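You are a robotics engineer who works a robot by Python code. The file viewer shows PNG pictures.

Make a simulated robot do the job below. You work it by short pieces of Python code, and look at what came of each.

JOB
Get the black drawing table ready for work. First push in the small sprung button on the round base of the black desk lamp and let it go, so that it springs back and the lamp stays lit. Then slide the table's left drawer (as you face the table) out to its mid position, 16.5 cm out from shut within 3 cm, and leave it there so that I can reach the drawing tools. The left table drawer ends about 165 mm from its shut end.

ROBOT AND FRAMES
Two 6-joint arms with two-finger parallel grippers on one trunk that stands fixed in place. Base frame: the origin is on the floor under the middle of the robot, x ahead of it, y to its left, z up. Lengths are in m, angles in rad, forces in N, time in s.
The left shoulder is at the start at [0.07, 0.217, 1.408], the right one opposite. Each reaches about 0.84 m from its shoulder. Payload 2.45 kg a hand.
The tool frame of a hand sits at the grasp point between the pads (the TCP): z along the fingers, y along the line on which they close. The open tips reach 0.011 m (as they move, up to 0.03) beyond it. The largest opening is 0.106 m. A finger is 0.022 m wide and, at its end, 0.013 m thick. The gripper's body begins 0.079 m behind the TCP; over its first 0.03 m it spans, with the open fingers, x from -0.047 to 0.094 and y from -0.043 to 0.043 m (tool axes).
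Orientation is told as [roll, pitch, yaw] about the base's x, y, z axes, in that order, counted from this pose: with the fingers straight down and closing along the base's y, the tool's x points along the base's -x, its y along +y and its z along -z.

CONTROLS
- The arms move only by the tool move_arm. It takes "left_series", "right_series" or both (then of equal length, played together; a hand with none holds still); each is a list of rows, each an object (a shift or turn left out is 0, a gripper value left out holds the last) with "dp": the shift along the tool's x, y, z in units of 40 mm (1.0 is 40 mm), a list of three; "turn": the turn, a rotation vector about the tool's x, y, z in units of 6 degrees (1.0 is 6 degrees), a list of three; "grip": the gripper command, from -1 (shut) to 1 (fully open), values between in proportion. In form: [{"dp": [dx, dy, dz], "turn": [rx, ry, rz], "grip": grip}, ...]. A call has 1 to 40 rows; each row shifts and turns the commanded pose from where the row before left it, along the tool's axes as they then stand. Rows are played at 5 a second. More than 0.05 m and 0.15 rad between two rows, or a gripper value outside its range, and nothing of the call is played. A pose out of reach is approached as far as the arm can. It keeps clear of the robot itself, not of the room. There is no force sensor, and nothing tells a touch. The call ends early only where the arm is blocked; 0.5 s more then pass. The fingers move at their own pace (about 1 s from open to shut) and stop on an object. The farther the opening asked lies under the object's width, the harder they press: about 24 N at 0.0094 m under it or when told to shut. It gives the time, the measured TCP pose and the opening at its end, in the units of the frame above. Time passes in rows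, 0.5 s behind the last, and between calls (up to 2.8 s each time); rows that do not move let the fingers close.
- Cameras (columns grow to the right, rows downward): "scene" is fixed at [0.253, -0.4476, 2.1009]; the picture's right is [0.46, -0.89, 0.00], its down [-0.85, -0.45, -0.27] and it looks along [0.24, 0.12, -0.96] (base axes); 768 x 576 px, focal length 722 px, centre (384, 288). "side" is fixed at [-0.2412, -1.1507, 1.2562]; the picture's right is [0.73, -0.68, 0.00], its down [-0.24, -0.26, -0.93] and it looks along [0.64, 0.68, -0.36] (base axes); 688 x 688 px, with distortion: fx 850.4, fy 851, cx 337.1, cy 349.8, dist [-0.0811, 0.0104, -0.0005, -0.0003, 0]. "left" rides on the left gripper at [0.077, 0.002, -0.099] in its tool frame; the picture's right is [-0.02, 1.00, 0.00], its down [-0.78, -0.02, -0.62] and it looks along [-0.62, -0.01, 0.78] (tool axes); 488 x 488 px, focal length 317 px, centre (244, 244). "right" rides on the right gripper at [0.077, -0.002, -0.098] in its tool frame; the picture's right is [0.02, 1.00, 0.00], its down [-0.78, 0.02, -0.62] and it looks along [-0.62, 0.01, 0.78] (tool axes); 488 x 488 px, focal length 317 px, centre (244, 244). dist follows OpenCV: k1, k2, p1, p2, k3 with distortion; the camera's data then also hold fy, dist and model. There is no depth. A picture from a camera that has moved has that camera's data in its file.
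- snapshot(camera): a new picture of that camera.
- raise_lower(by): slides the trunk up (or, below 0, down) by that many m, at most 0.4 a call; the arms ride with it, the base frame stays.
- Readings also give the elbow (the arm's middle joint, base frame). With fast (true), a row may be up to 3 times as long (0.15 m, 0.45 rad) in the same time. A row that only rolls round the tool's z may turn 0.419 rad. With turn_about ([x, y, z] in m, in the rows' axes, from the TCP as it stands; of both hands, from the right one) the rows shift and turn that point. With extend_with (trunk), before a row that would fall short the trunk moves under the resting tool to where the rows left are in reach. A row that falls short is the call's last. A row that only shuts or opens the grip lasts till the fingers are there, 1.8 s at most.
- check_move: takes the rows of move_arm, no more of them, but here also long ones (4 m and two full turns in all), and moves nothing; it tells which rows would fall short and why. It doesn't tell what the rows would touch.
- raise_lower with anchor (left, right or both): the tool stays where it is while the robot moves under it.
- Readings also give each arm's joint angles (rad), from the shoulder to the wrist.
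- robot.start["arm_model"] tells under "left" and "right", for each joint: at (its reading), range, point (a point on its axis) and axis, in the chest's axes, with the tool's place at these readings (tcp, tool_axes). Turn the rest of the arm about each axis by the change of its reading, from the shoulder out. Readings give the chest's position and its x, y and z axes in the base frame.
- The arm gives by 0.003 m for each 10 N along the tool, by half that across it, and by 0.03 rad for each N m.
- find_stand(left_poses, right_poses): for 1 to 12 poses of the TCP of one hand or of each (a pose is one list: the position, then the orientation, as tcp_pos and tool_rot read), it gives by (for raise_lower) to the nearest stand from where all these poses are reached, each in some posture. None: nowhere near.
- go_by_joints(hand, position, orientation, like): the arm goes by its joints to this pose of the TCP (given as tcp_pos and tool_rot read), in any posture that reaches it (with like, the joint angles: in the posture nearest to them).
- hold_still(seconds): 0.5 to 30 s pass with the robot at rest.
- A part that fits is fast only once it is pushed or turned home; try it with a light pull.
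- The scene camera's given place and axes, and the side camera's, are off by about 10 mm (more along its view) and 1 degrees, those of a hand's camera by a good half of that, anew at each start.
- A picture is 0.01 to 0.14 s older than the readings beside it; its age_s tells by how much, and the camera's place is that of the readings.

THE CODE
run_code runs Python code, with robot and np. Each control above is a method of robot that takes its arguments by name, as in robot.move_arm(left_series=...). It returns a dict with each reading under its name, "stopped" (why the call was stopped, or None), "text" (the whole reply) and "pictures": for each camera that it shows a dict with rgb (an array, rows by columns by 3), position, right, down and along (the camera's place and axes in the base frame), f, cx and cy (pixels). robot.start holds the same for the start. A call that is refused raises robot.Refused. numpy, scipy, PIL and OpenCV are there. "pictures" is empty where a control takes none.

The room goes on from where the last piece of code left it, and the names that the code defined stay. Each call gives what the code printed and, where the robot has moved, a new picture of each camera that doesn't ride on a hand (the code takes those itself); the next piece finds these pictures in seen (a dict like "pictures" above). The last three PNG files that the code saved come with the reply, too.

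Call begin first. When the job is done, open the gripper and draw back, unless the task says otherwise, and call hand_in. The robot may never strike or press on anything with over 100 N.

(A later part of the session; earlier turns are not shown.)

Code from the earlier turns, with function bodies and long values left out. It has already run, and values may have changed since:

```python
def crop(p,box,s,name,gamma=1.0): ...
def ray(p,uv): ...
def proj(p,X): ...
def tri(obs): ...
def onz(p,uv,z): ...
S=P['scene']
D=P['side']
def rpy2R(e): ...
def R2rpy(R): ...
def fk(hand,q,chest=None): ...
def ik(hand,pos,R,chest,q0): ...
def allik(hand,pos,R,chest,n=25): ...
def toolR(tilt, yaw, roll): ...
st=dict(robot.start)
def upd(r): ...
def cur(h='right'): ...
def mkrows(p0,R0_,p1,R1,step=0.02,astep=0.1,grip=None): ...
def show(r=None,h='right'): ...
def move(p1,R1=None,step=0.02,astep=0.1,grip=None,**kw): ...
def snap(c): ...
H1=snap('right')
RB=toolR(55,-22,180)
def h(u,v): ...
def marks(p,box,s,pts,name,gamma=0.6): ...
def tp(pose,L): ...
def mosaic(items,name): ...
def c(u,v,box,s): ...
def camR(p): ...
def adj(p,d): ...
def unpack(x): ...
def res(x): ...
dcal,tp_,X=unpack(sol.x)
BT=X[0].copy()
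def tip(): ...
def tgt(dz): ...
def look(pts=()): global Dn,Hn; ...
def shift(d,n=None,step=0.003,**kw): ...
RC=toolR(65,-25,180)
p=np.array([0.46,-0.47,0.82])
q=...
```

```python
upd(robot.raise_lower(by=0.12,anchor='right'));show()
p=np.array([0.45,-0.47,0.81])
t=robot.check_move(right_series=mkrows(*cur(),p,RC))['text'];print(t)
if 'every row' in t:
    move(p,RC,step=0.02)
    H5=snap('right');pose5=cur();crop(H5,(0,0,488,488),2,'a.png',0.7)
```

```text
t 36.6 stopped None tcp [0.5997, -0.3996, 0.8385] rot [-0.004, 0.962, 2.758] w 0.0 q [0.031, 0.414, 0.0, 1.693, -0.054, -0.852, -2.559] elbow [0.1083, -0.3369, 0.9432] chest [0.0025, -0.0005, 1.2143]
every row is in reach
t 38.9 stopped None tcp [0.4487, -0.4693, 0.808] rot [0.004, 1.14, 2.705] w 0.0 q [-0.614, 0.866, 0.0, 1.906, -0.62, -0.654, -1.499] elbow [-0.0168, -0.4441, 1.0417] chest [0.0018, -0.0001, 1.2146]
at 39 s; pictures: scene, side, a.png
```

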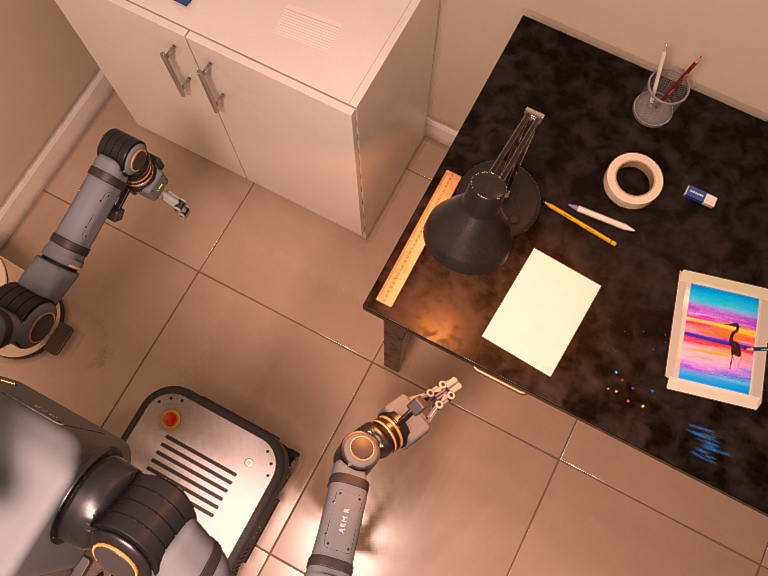

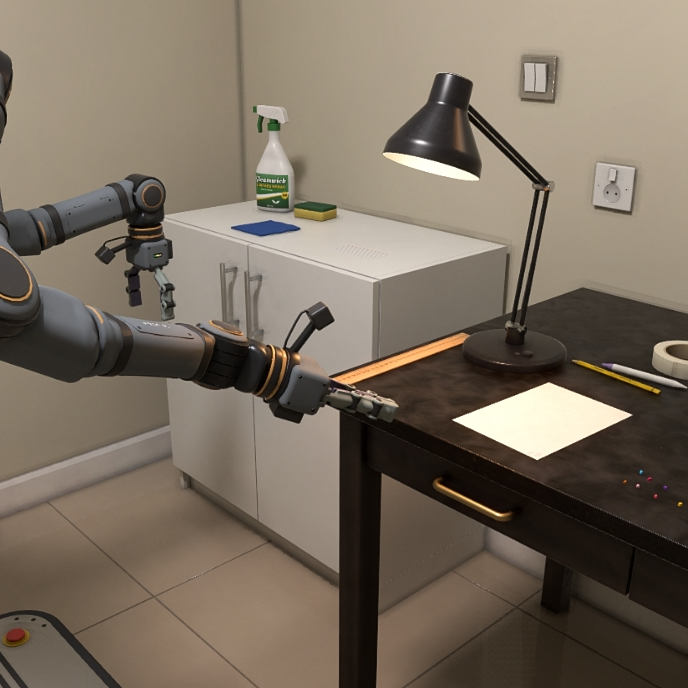

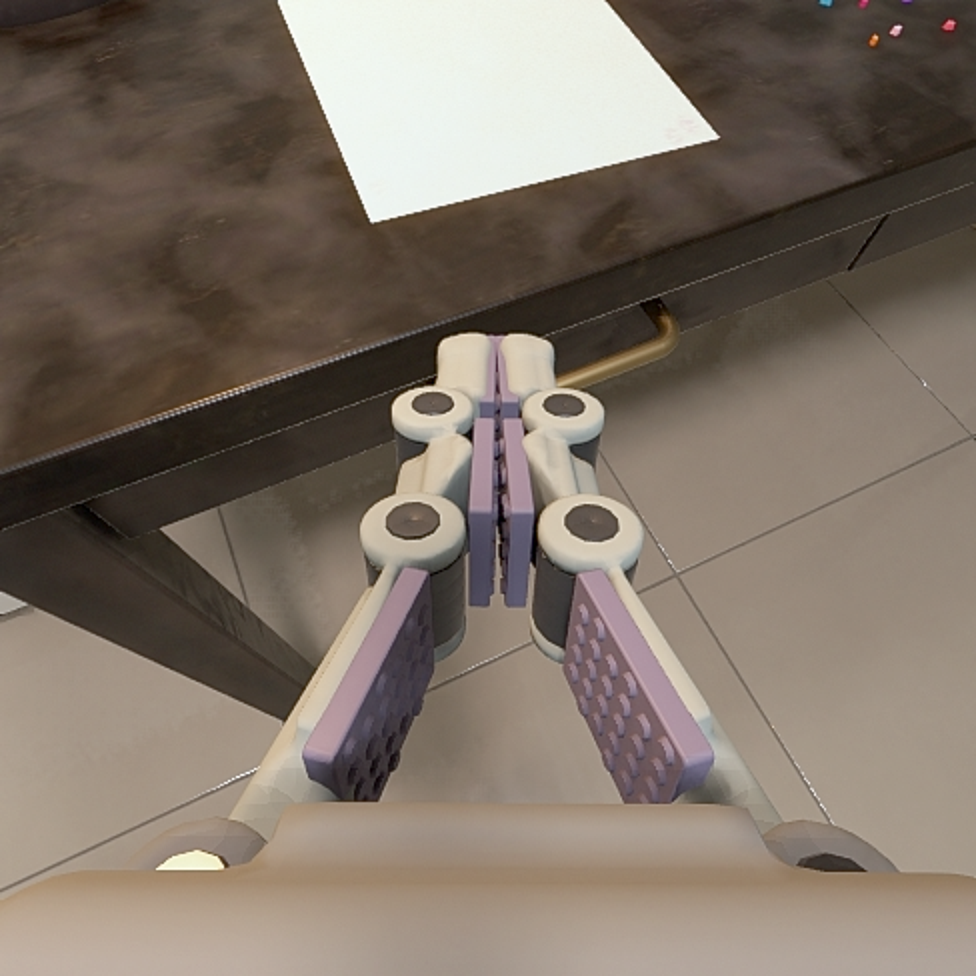

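```python
upd(robot.move_arm(right_series=[{'grip':1}]));show()
H6=snap('right');pose6=cur()
marks(H6,(200,120,360,240),6,[],'a.png',0.6)
marks(D,(420,460,530,535),9,[],'b.png',0.5)
marks(H1,(310,150,430,215),8,[],'/tmp/1.jpg',0.6);marks(S,(465,355,535,405),10,[],'/tmp/2.jpg',0.6);mosaic(['/tmp/1.jpg','/tmp/2.jpg'],'c.png')
RG=toolR(80,0,270)
ch=np.array(st['chest position']);qa=np.array(st['right_joint angles'])
pG=np.array([0.42,-0.555,0.76])
qb,e=ik('right',pG,RG,ch,[-0.5,0.8,0,1.2,0.4,0.6,-1]);print(qb,e)
for s in np.linspace(0,1,6): print(fk('right',qa+s*(qb-qa),ch)[0])
```

```text
t 40.2 stopped None tcp [0.4479, -0.4683, 0.8085] rot [0.002, 1.136, 2.702] w 0.1056 q [-0.618, 0.871, 0.0, 1.911, -0.611, -0.661, -1.501] elbow [-0.015, -0.4445, 1.042] chest [0.002, 0.0002, 1.2147]
[-0.4594  0.8237  0.      1.1265  0.3369  0.6672 -1.0348] 1.1265353935625371e-10
[ 0.4463 -0.4664  0.8123]
[ 0.4425 -0.4703  0.7607]
[ 0.4377 -0.4759  0.7309]
[ 0.4345 -0.4892  0.7229]
[ 0.4306 -0.5151  0.734 ]
[ 0.42  -0.555  0.76 ]
at 40 s; pictures: scene, side, a.png, b.png, c.png
```

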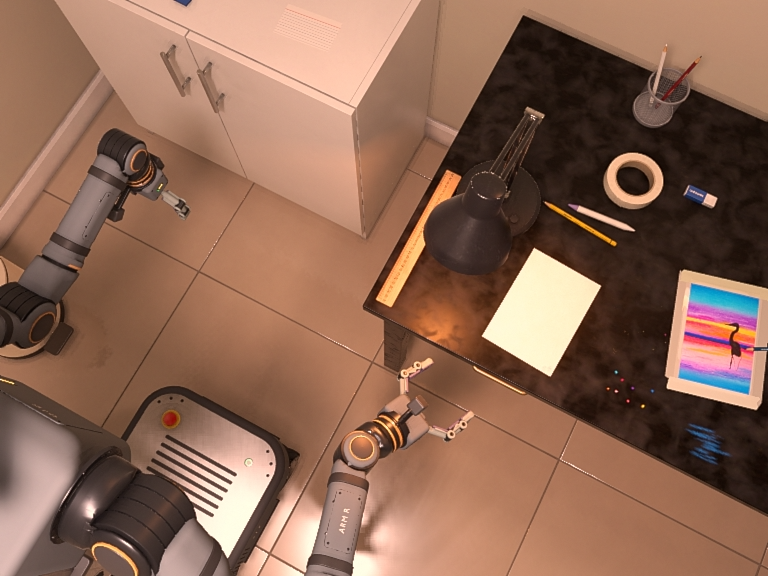

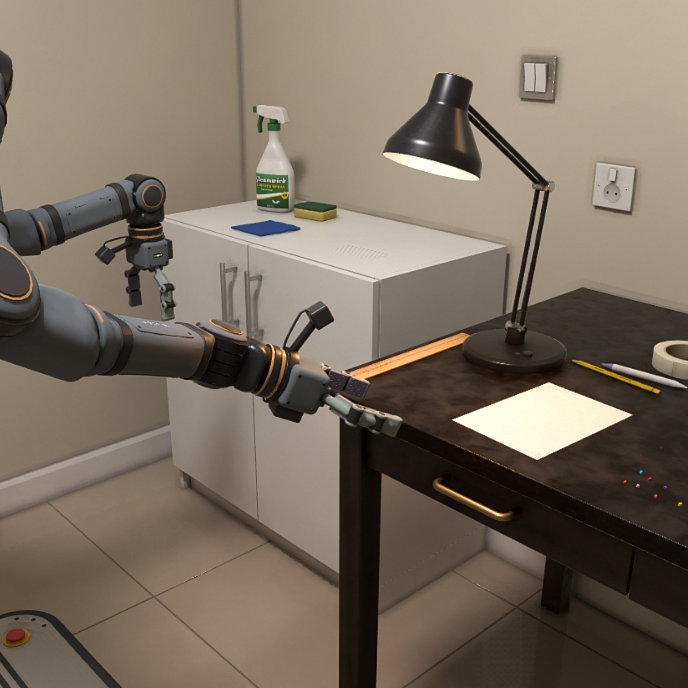

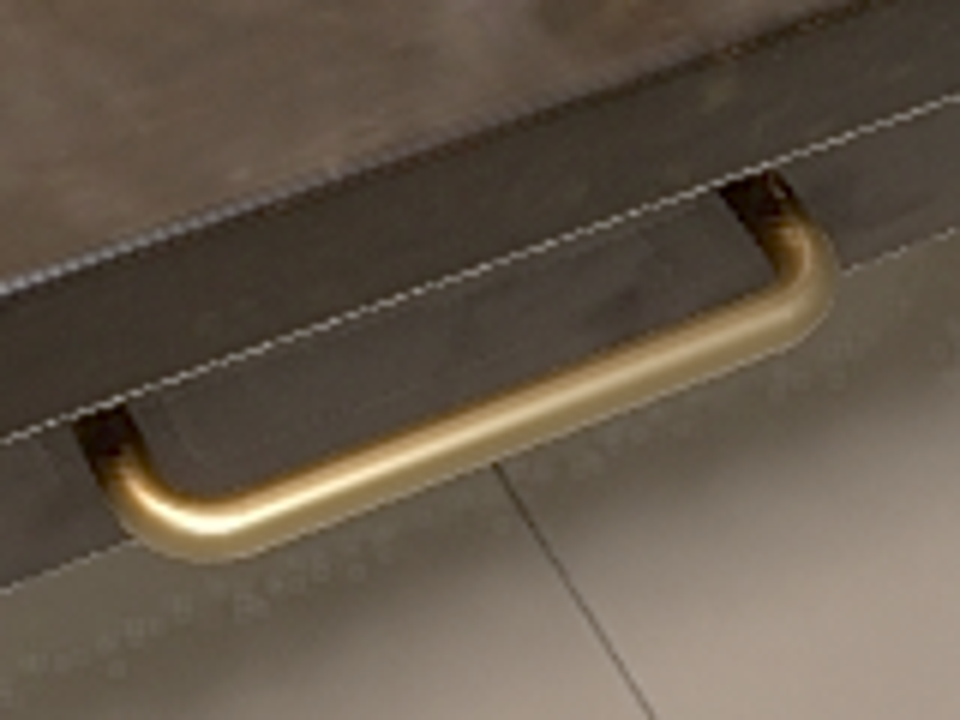

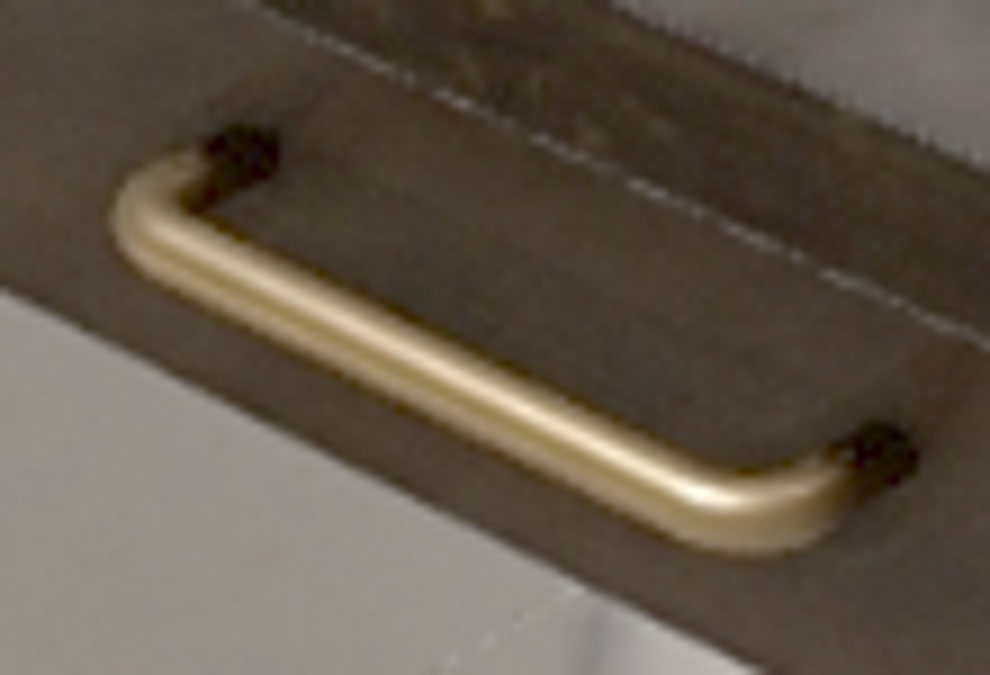

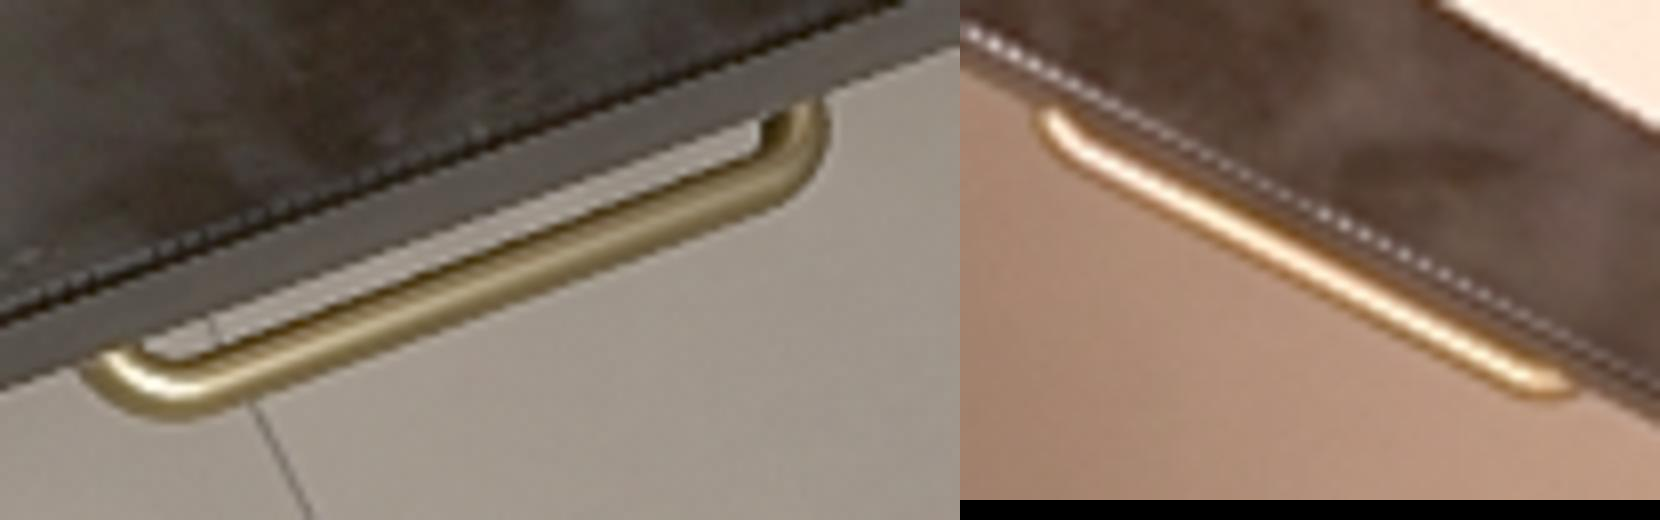

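```python
aH=lambda p:adj(p,dcal['H']);aD=lambda p:adj(p,dcal['D']);aS=lambda p:adj(p,dcal['S'])
hl,e1=tri([(aH(H6),c(165,552,(200,120),6)),(aD(D),c(110,210,(420,460),9)),(aH(H1),c(140,410,(310,150),8))])
hr,e2=tri([(aH(H6),c(820,298,(200,120),6)),(aD(D),c(745,535,(420,460),9)),(aH(H1),c(805,165,(310,150),8))])
print(hl,e1,hr,e2)
hz=(hl[2]+hr[2])/2
print('feet',onz(aD(D),c(250,150,(420,460),9),hz),onz(aD(D),c(888,452,(420,460),9),hz))
print('table edge',[onz(aS(S),uv,0.748) for uv in [(363,305),(767,514),(523,15)]],[onz(aH(H6),c(*uv,(200,120),6),0.748) for uv in [(0,290),(870,0)]])
upd(robot.move_arm(right_series=[{'grip':-0.2}]));show()
r=upd(robot.go_by_joints(hand='right',position=pG.tolist(),orientation=R2rpy(RG).tolist(),like=qb.tolist()));show()
upd(robot.raise_lower(by=-0.09));show()
H7=snap('right');crop(H7,(0,0,488,488),2,'a.png',0.7)
```

```text
[ 0.5376 -0.4945  0.6727] [0.0007 0.0003 0.0005] [ 0.5396 -0.6127  0.669 ] [0.0009 0.0001 0.0009]
feet [ 0.5702 -0.4945  0.6709] [ 0.5701 -0.615   0.6709]
table edge [array([ 0.5331, -0.2528,  0.748 ]), array([ 0.531 , -1.0794,  0.748 ]), array([ 1.2732, -0.252 ,  0.748 ])] [array([ 0.5312, -0.4742,  0.748 ]), array([ 0.5299, -0.5881,  0.748 ])]
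t 41.2 stopped None tcp [0.4478, -0.4684, 0.8082] rot [0.007, 1.136, 2.706] w 0.0428 q [-0.616, 0.867, 0.0, 1.909, -0.614, -0.66, -1.503] elbow [-0.0155, -0.4459, 1.0431] chest [0.002, 0.0001, 1.2146]
t 43.9 stopped None tcp [0.4202, -0.5547, 0.7602] rot [-1.397, 0.001, 1.57] w 0.0428 q [-0.482, 0.833, 0.0, 1.154, 0.377, 0.663, -1.065] elbow [0.0041, -0.4361, 1.0214] chest [0.0019, -0.0003, 1.2146]
t 45.6 stopped None tcp [0.4197, -0.5539, 0.6697] rot [-1.397, 0.001, 1.57] w 0.0428 q [-0.473, 0.826, 0.0, 1.143, 0.363, 0.667, -1.059] elbow [0.0035, -0.4343, 0.9335] chest [0.002, -0.0009, 1.1261]
at 46 s; pictures: scene, side, a.png
```

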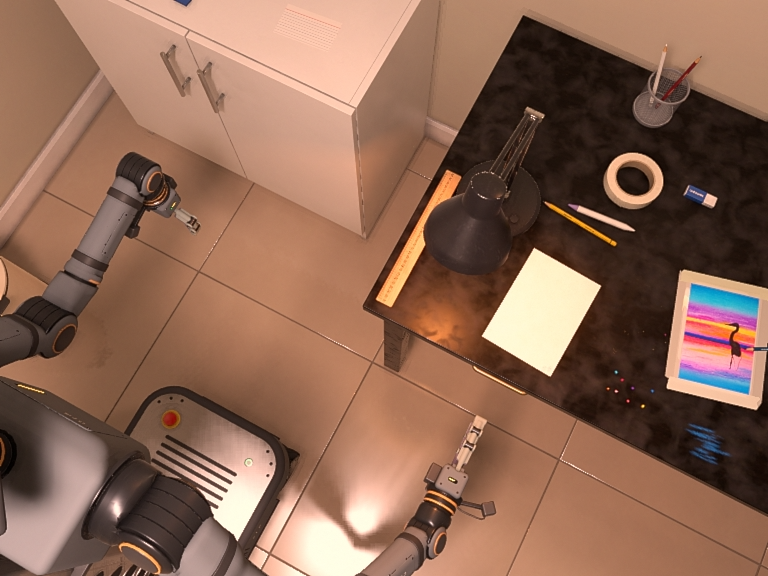

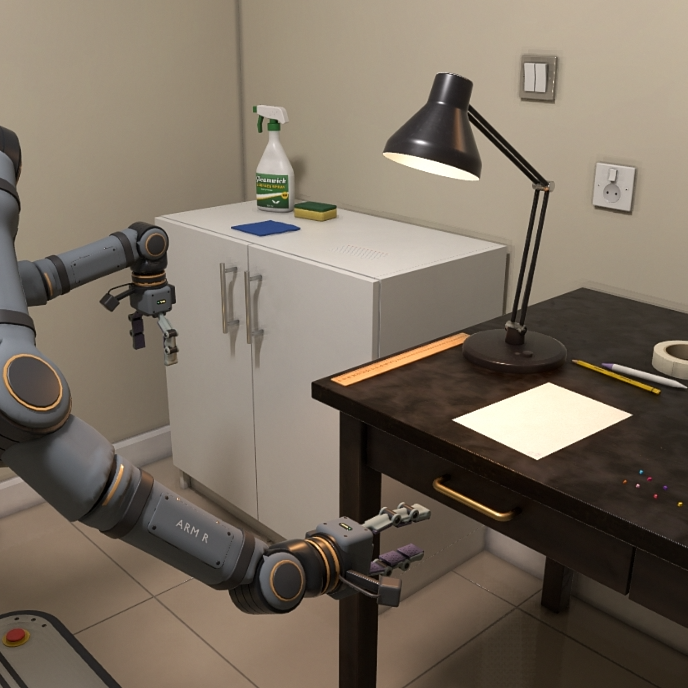

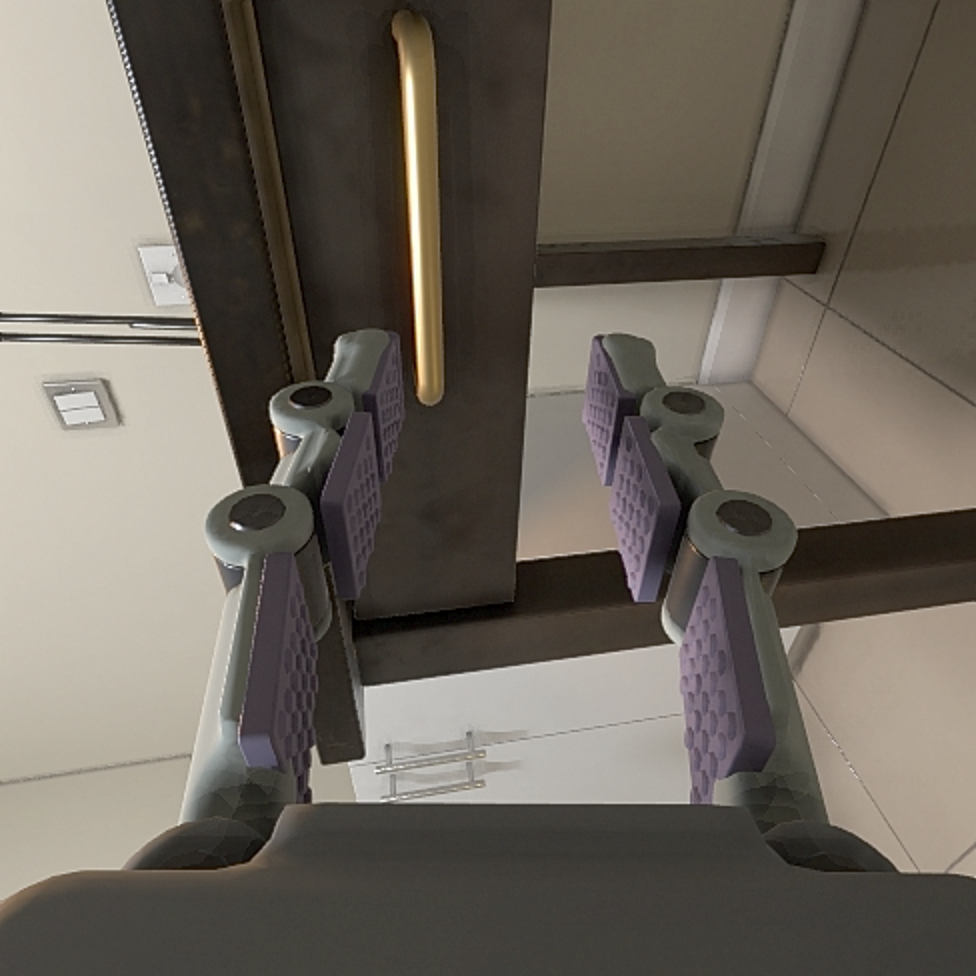

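```python
def onx(p,uv,x):
    o,d=ray(p,uv);return o+d*(x-o[0])/d[0]
A=aH(H7)
print('bar',onx(A,h(420,80),0.538),onx(A,h(428,300),0.538))
print('top edge',onx(A,h(153,150),0.531),'under edge',onx(A,h(247,150),0.531),'drawer bottom',onx(A,h(541,150),0.570))
upd(robot.move_arm(right_series=[{'grip':-0.44}]));show()
move([0.495,-0.554,0.674],RG,step=0.012)
H8=snap('right');pose8=cur();marks(aH(H8),(0,0,488,488),2,[hl,hr,(hl+hr)/2],'a.png',0.7)
marks(snap('side'),(360,420,540,600),5,[],'b.png',0.6)
```

```text
bar [ 0.538  -0.604   0.6729] [ 0.538  -0.5384  0.6732]
top edge [ 0.531  -0.5881  0.7485] under edge [ 0.531  -0.5878  0.7235] drawer bottom [ 0.57   -0.5795  0.627 ]
t 46.1 stopped None tcp [0.42, -0.5538, 0.6693] rot [-1.397, -0.001, 1.57] w 0.0295 q [-0.471, 0.824, 0.0, 1.141, 0.36, 0.665, -1.056] elbow [0.0055, -0.4404, 0.9345] chest [0.0021, -0.0009, 1.1261]
t 48.1 stopped None tcp [0.4955, -0.5549, 0.6741] rot [-1.397, -0.001, 1.57] w 0.0295 q [-0.187, 0.742, 0.0, 0.99, 0.019, 0.59, -0.845] elbow [0.0584, -0.417, 0.9042] chest [0.0024, -0.0009, 1.1261]
at 48 s; pictures: scene, side, a.png, b.png
```

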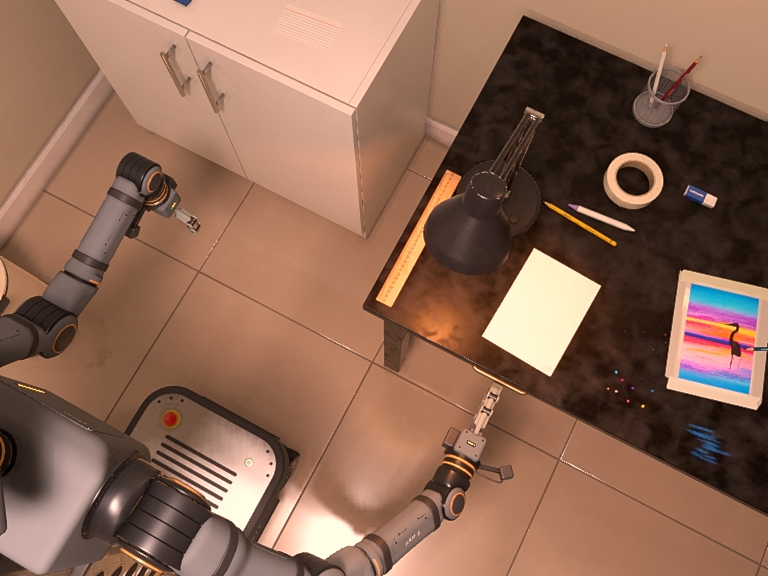

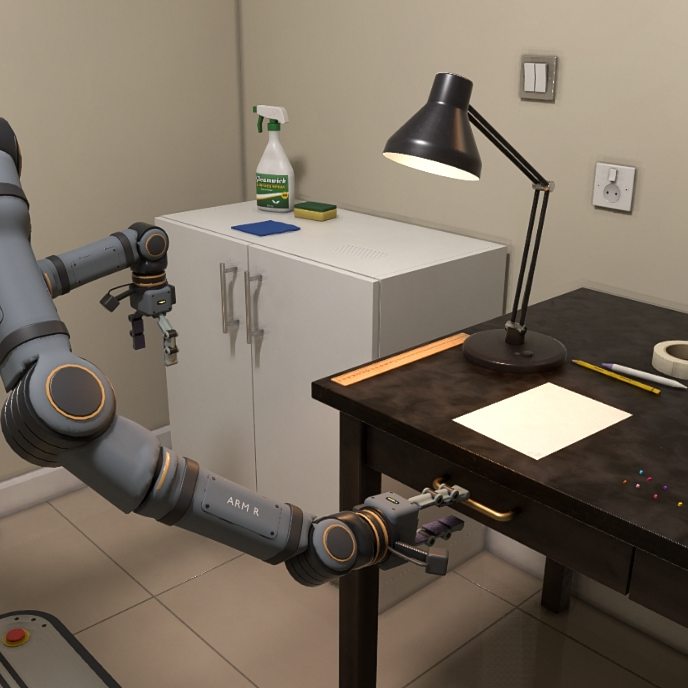

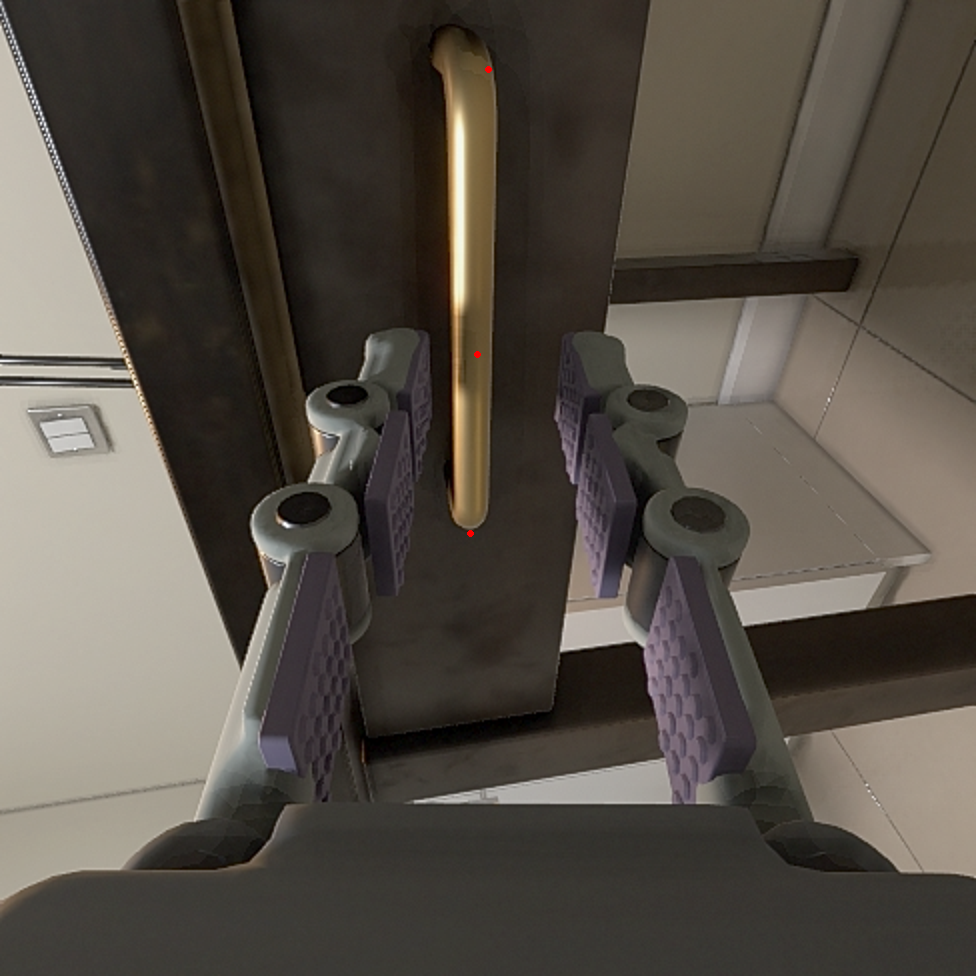

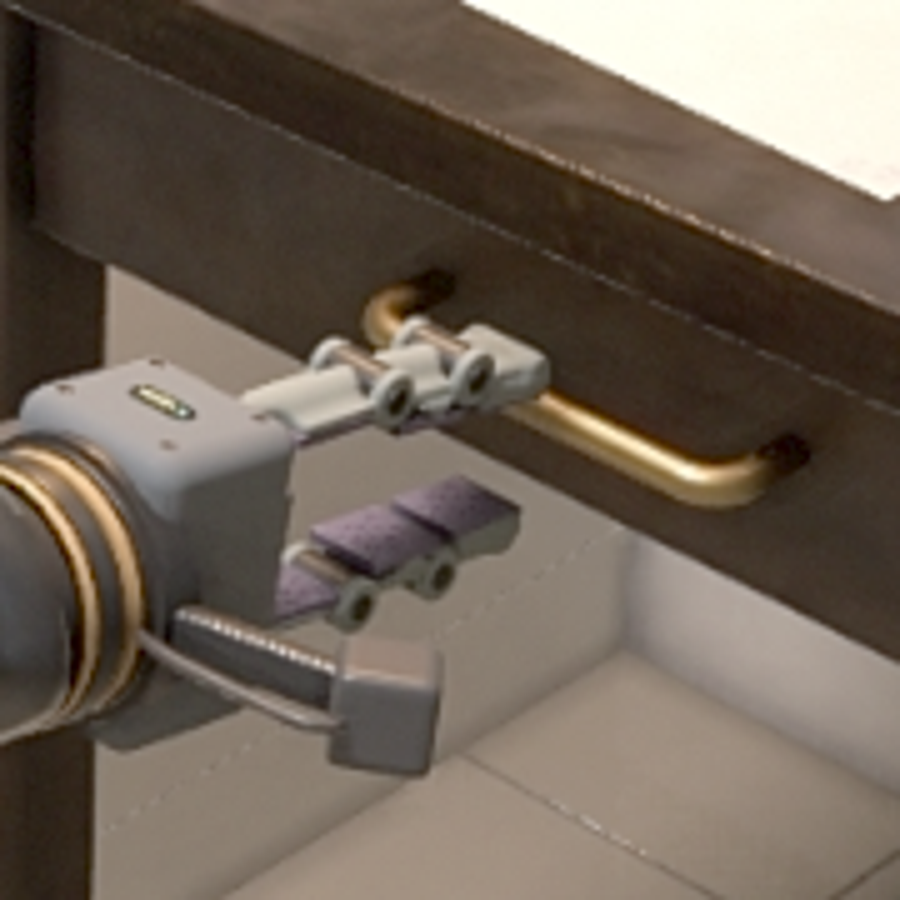

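```python
shift([0.033,0.0005,0.001],step=0.006)
Ha=snap('right')
upd(robot.move_arm(right_series=[{'grip':-0.65},{'grip':-0.8},{'grip':-1},{},{},{}]));show()
H9=snap('right');pose9=cur()
marks(Ha,(120,60,380,340),2.5,[],'/tmp/1.jpg',0.7);marks(H9,(120,60,380,340),2.5,[],'/tmp/2.jpg',0.7);mosaic(['/tmp/1.jpg','/tmp/2.jpg'],'a.png')
D9=snap('side');marks(D9,(380,420,560,600),5,[],'b.png',0.6)
print(robot.check_move(right_series=mkrows(*cur(),cur()[0]+np.array([-0.23,0,0]),cur()[1]))['text'])
```

```text
t 49.8 stopped None tcp [0.528, -0.5537, 0.6744] rot [-1.397, -0.001, 1.57] w 0.0295 q [-0.044, 0.695, 0.0, 0.885, -0.147, 0.59, -0.757] elbow [0.0897, -0.408, 0.8995] chest [0.0025, -0.0008, 1.1276]
t 52.0 stopped None tcp [0.528, -0.5538, 0.6742] rot [-1.395, 0.003, 1.57] w 0.0094 q [-0.045, 0.696, 0.0, 0.888, -0.145, 0.586, -0.761] elbow [0.0904, -0.4081, 0.8994] chest [0.0026, -0.0012, 1.1276]
every row is in reach
at 52 s; pictures: scene, side, a.png, b.png
```

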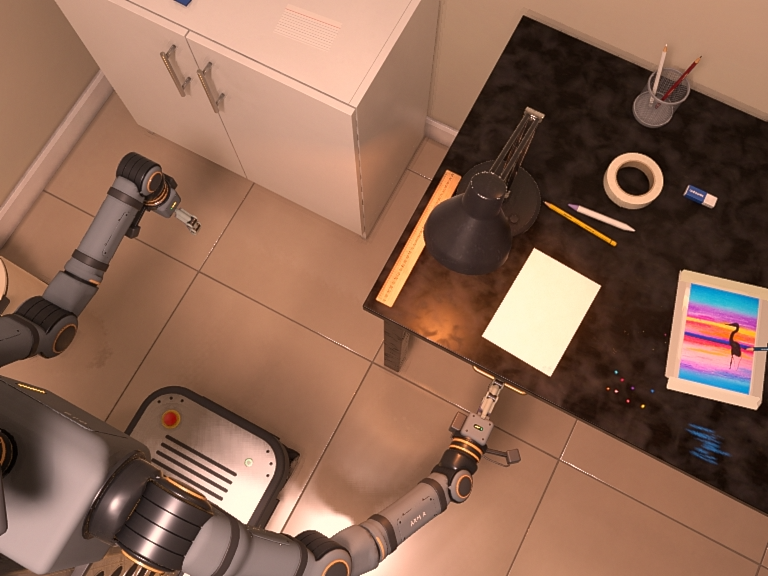

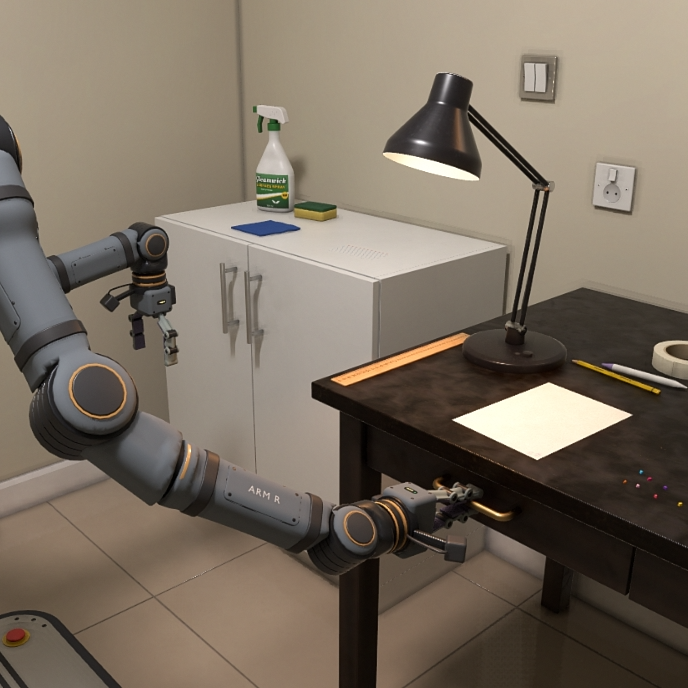

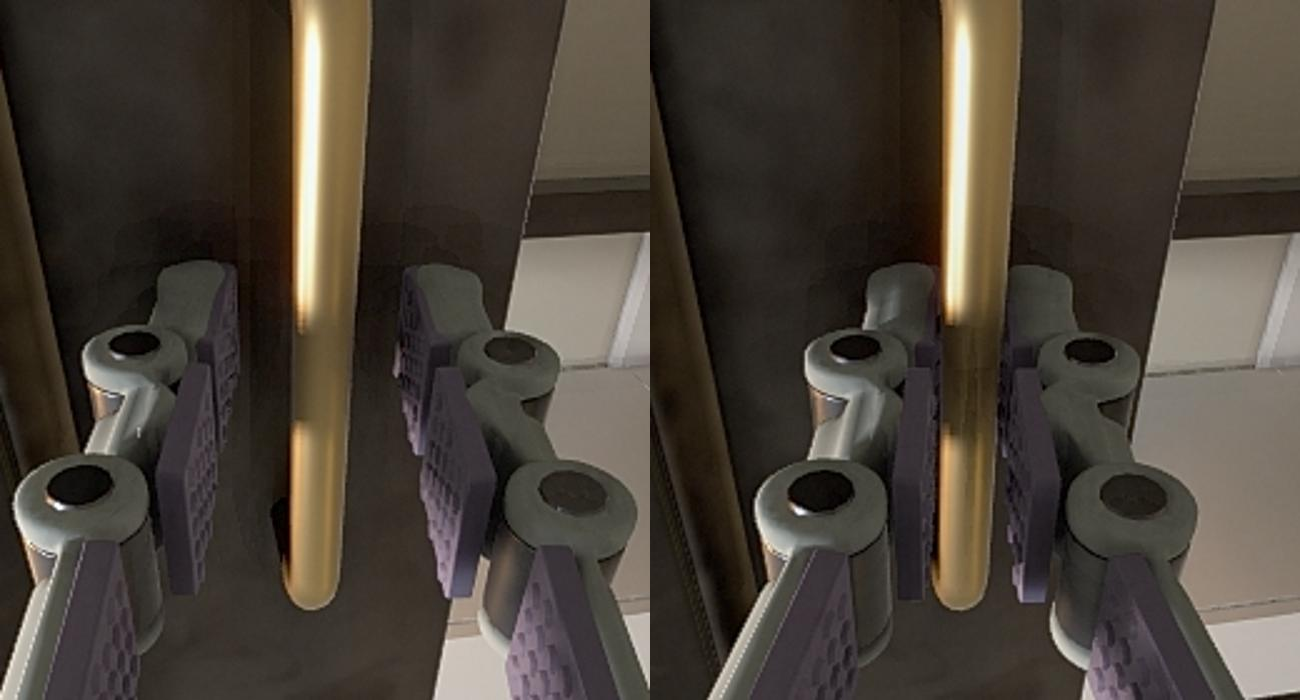

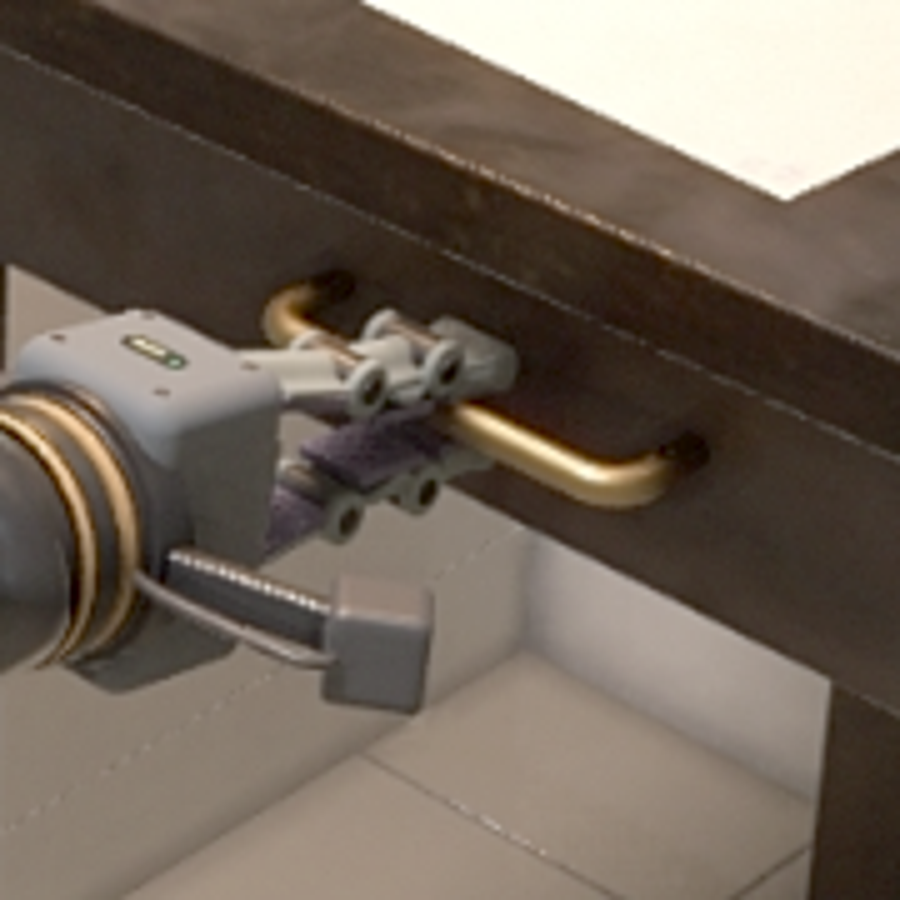

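```python
shift([-0.03,0,0],step=0.003)
H10=snap('right')
marks(H9,(120,60,380,340),2.5,[],'/tmp/1.jpg',0.7);marks(H10,(120,60,380,340),2.5,[],'/tmp/2.jpg',0.7);mosaic(['/tmp/1.jpg','/tmp/2.jpg'],'a.png')
```

```text
t 54.4 stopped None tcp [0.497, -0.5541, 0.6737] rot [-1.394, 0.002, 1.568] w 0.0094 q [-0.187, 0.74, 0.0, 1.0, 0.023, 0.578, -0.853] elbow [0.0589, -0.415, 0.9073] chest [0.0033, -0.0021, 1.1271]
at 54 s; pictures: scene, side, a.png
```

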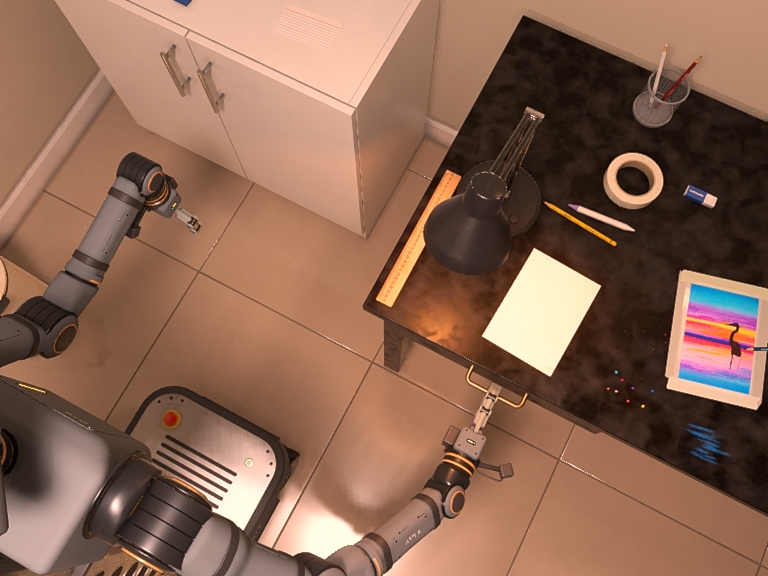

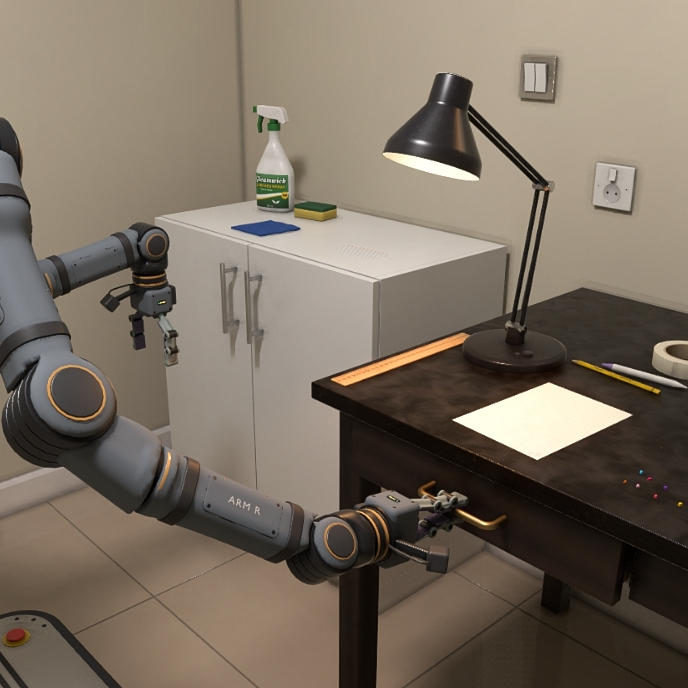

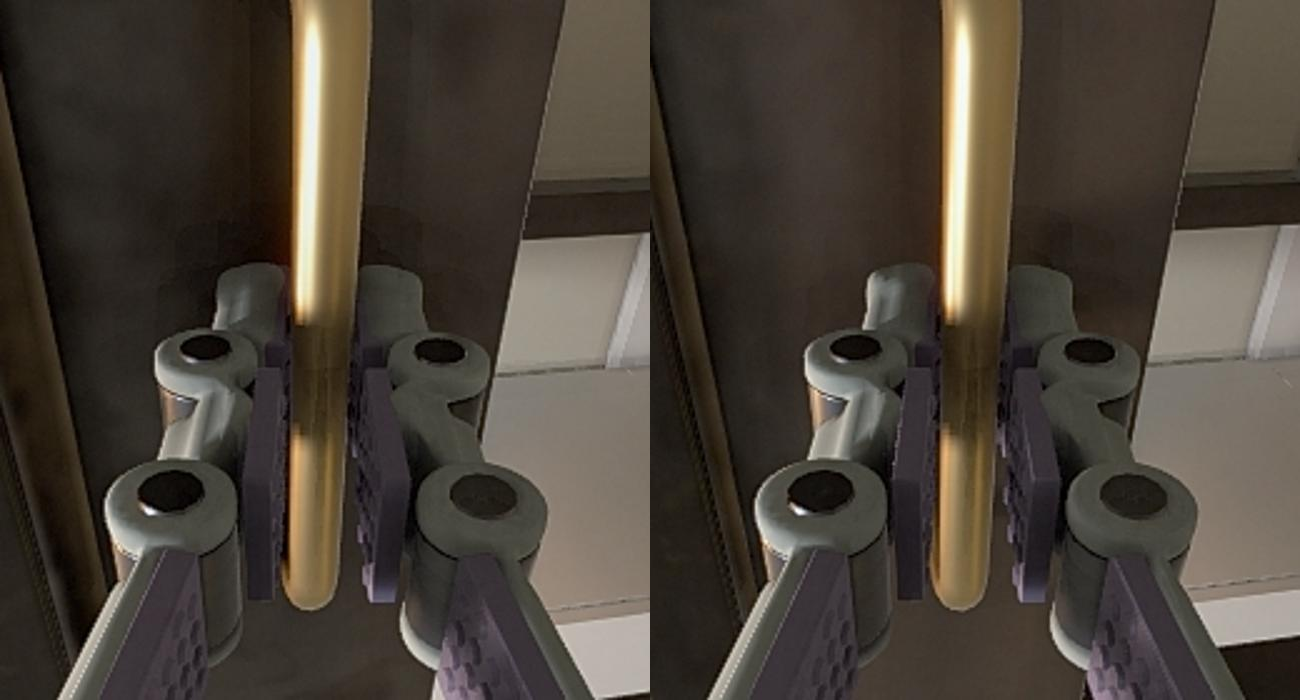

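```python
rem=0.165-(pose9[0][0]-cur()[0][0])
shift([-rem,0,0],step=0.005)
print('travel',pose9[0]-cur()[0])
H11=snap('right')
marks(H9,(120,60,380,340),2.5,[],'/tmp/1.jpg',0.7);marks(H11,(120,60,380,340),2.5,[],'/tmp/2.jpg',0.7);mosaic(['/tmp/1.jpg','/tmp/2.jpg'],'a.png')
```

```text
t 60.2 stopped None tcp [0.3639, -0.5544, 0.6748] rot [-1.394, 0.002, 1.568] w 0.0094 q [-0.696, 0.899, 0.0, 1.244, 0.606, 0.763, -1.21] elbow [-0.0274, -0.4488, 0.9681] chest [0.0033, -0.002, 1.1274]
travel [ 0.1641  0.0006 -0.0006]
at 60 s; pictures: scene, side, a.png
```

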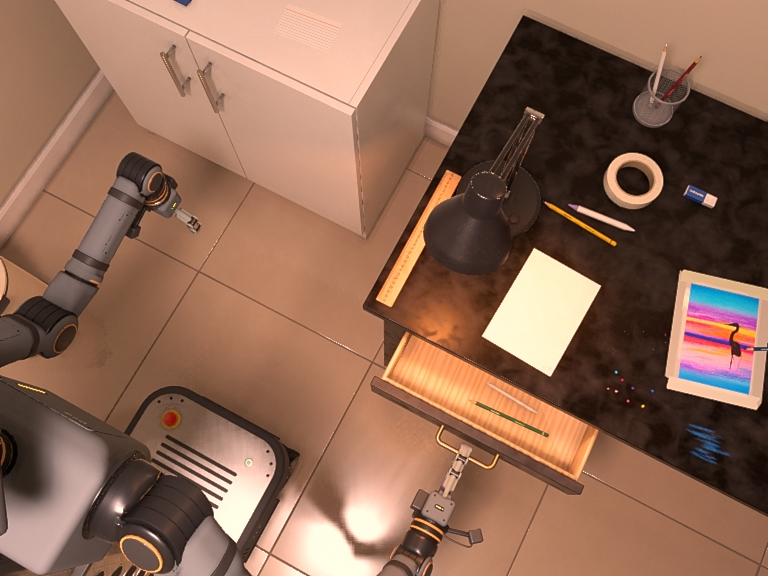

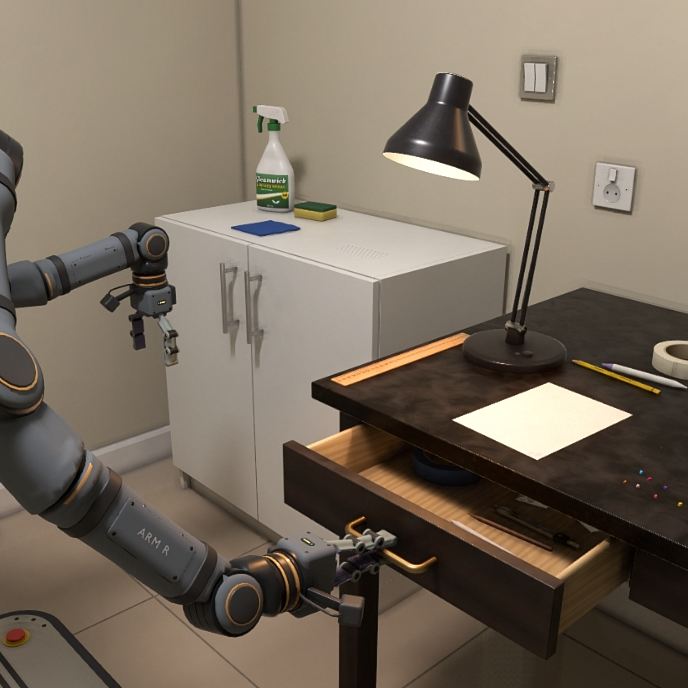

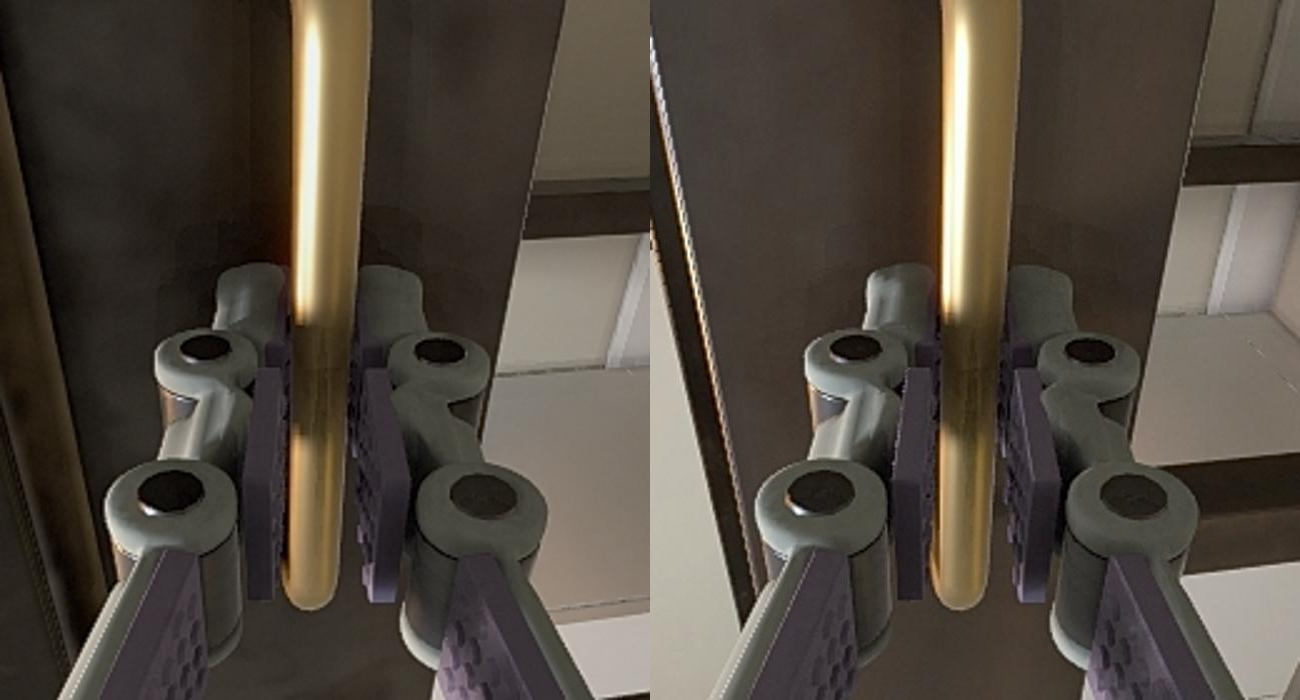

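```python
upd(robot.move_arm(right_series=[{'grip':-0.6},{'grip':-0.3},{},{},{},{}]));show()
p,R=cur();print(robot.check_move(right_series=mkrows(p,R,p+np.array([-0.065,0,0.008]),R))['text'])
shift([-0.065,0,0.008],step=0.008)
H12=snap('right');crop(H12,(0,0,488,488),1.5,'a.png',0.7)
```

```text
t 62.4 stopped None tcp [0.364, -0.5538, 0.6749] rot [-1.392, 0.002, 1.577] w 0.0364 q [-0.698, 0.904, 0.0, 1.243, 0.595, 0.766, -1.194] elbow [-0.0256, -0.4517, 0.9674] chest [0.0024, -0.002, 1.1272]
every row is in reach
t 64.7 stopped None tcp [0.2983, -0.5543, 0.6818] rot [-1.392, 0.002, 1.577] w 0.0364 q [-0.934, 0.972, 0.0, 1.312, 0.785, 0.923, -1.302] elbow [-0.0496, -0.4614, 1.006] chest [0.0021, -0.002, 1.1272]
at 65 s; pictures: scene, side, a.png
```

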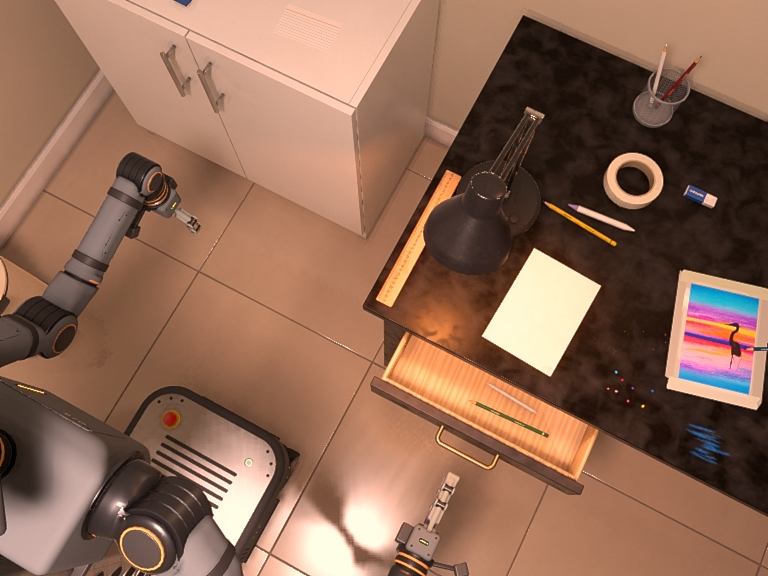

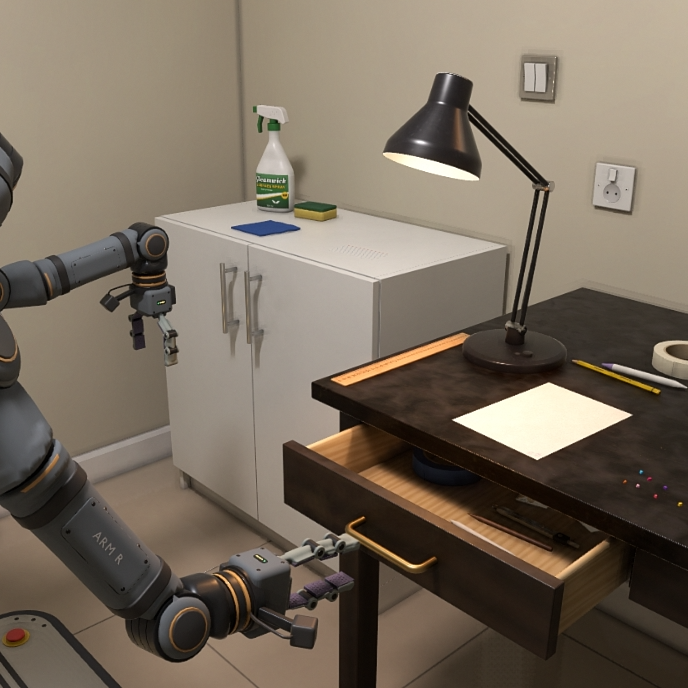

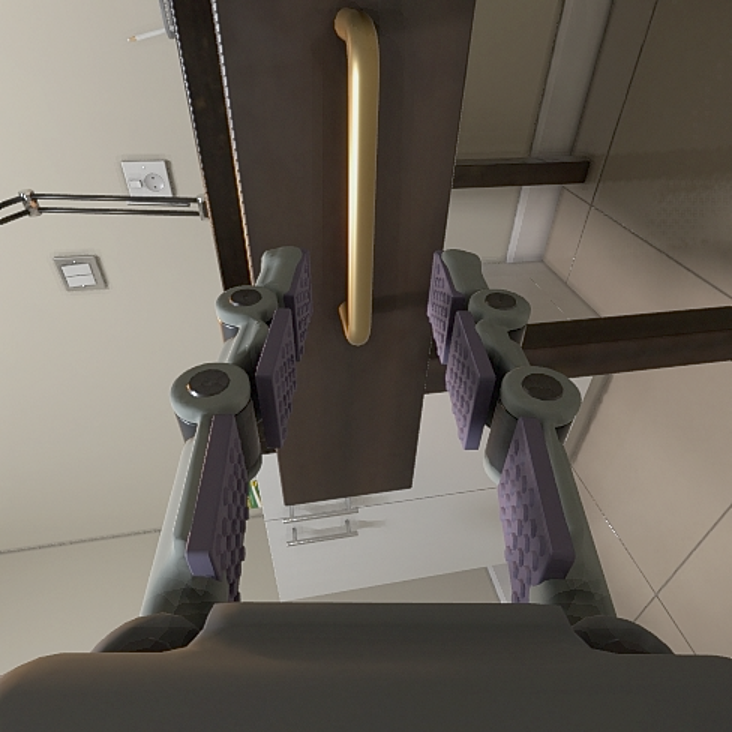

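```python
upd(robot.raise_lower(by=0.28));show()
upd(robot.move_arm(right_series=[{'grip':1}]))
try:
    upd(robot.go_by_joints(hand='right',position=[0.25,-0.408,0.96],orientation=[0,0,0],like=robot.start['right_joint angles']));show()
except robot.Refused as e: print('refused',e)
upd(robot.hold_still(seconds=4))
Df=snap('side');Sf=snap('scene')
off=np.array([-0.165,0,0]);feet=[np.array([0.5702,-0.4945,0.671])+off,np.array([0.5701,-0.615,0.671])+off]
marks(aD(Df),(335,505,445,585),7,[hl+off,hr+off]+feet,'/tmp/1.jpg',0.5);marks(aS(Sf),(425,410,505,480),8,[hl+off,hr+off]+feet,'/tmp/2.jpg',0.6);mosaic(['/tmp/1.jpg','/tmp/2.jpg'],'a.png')
marks(S,(350,20,768,440),1.6,[],'/tmp/1.jpg',0.7);marks(Sf,(350,20,768,440),1.6,[],'/tmp/2.jpg',0.7);mosaic(['/tmp/1.jpg','/tmp/2.jpg'],'b.png')
```

```text
t 68.5 stopped None tcp [0.2992, -0.5546, 0.9626] rot [-1.392, 0.002, 1.577] w 0.0364 q [-0.935, 0.972, 0.0, 1.312, 0.787, 0.925, -1.304] elbow [-0.0456, -0.4651, 1.2841] chest [0.0018, -0.0025, 1.4061]
refused it found no way there; nothing moved
at 74 s; pictures: scene, side, a.png, b.png
```

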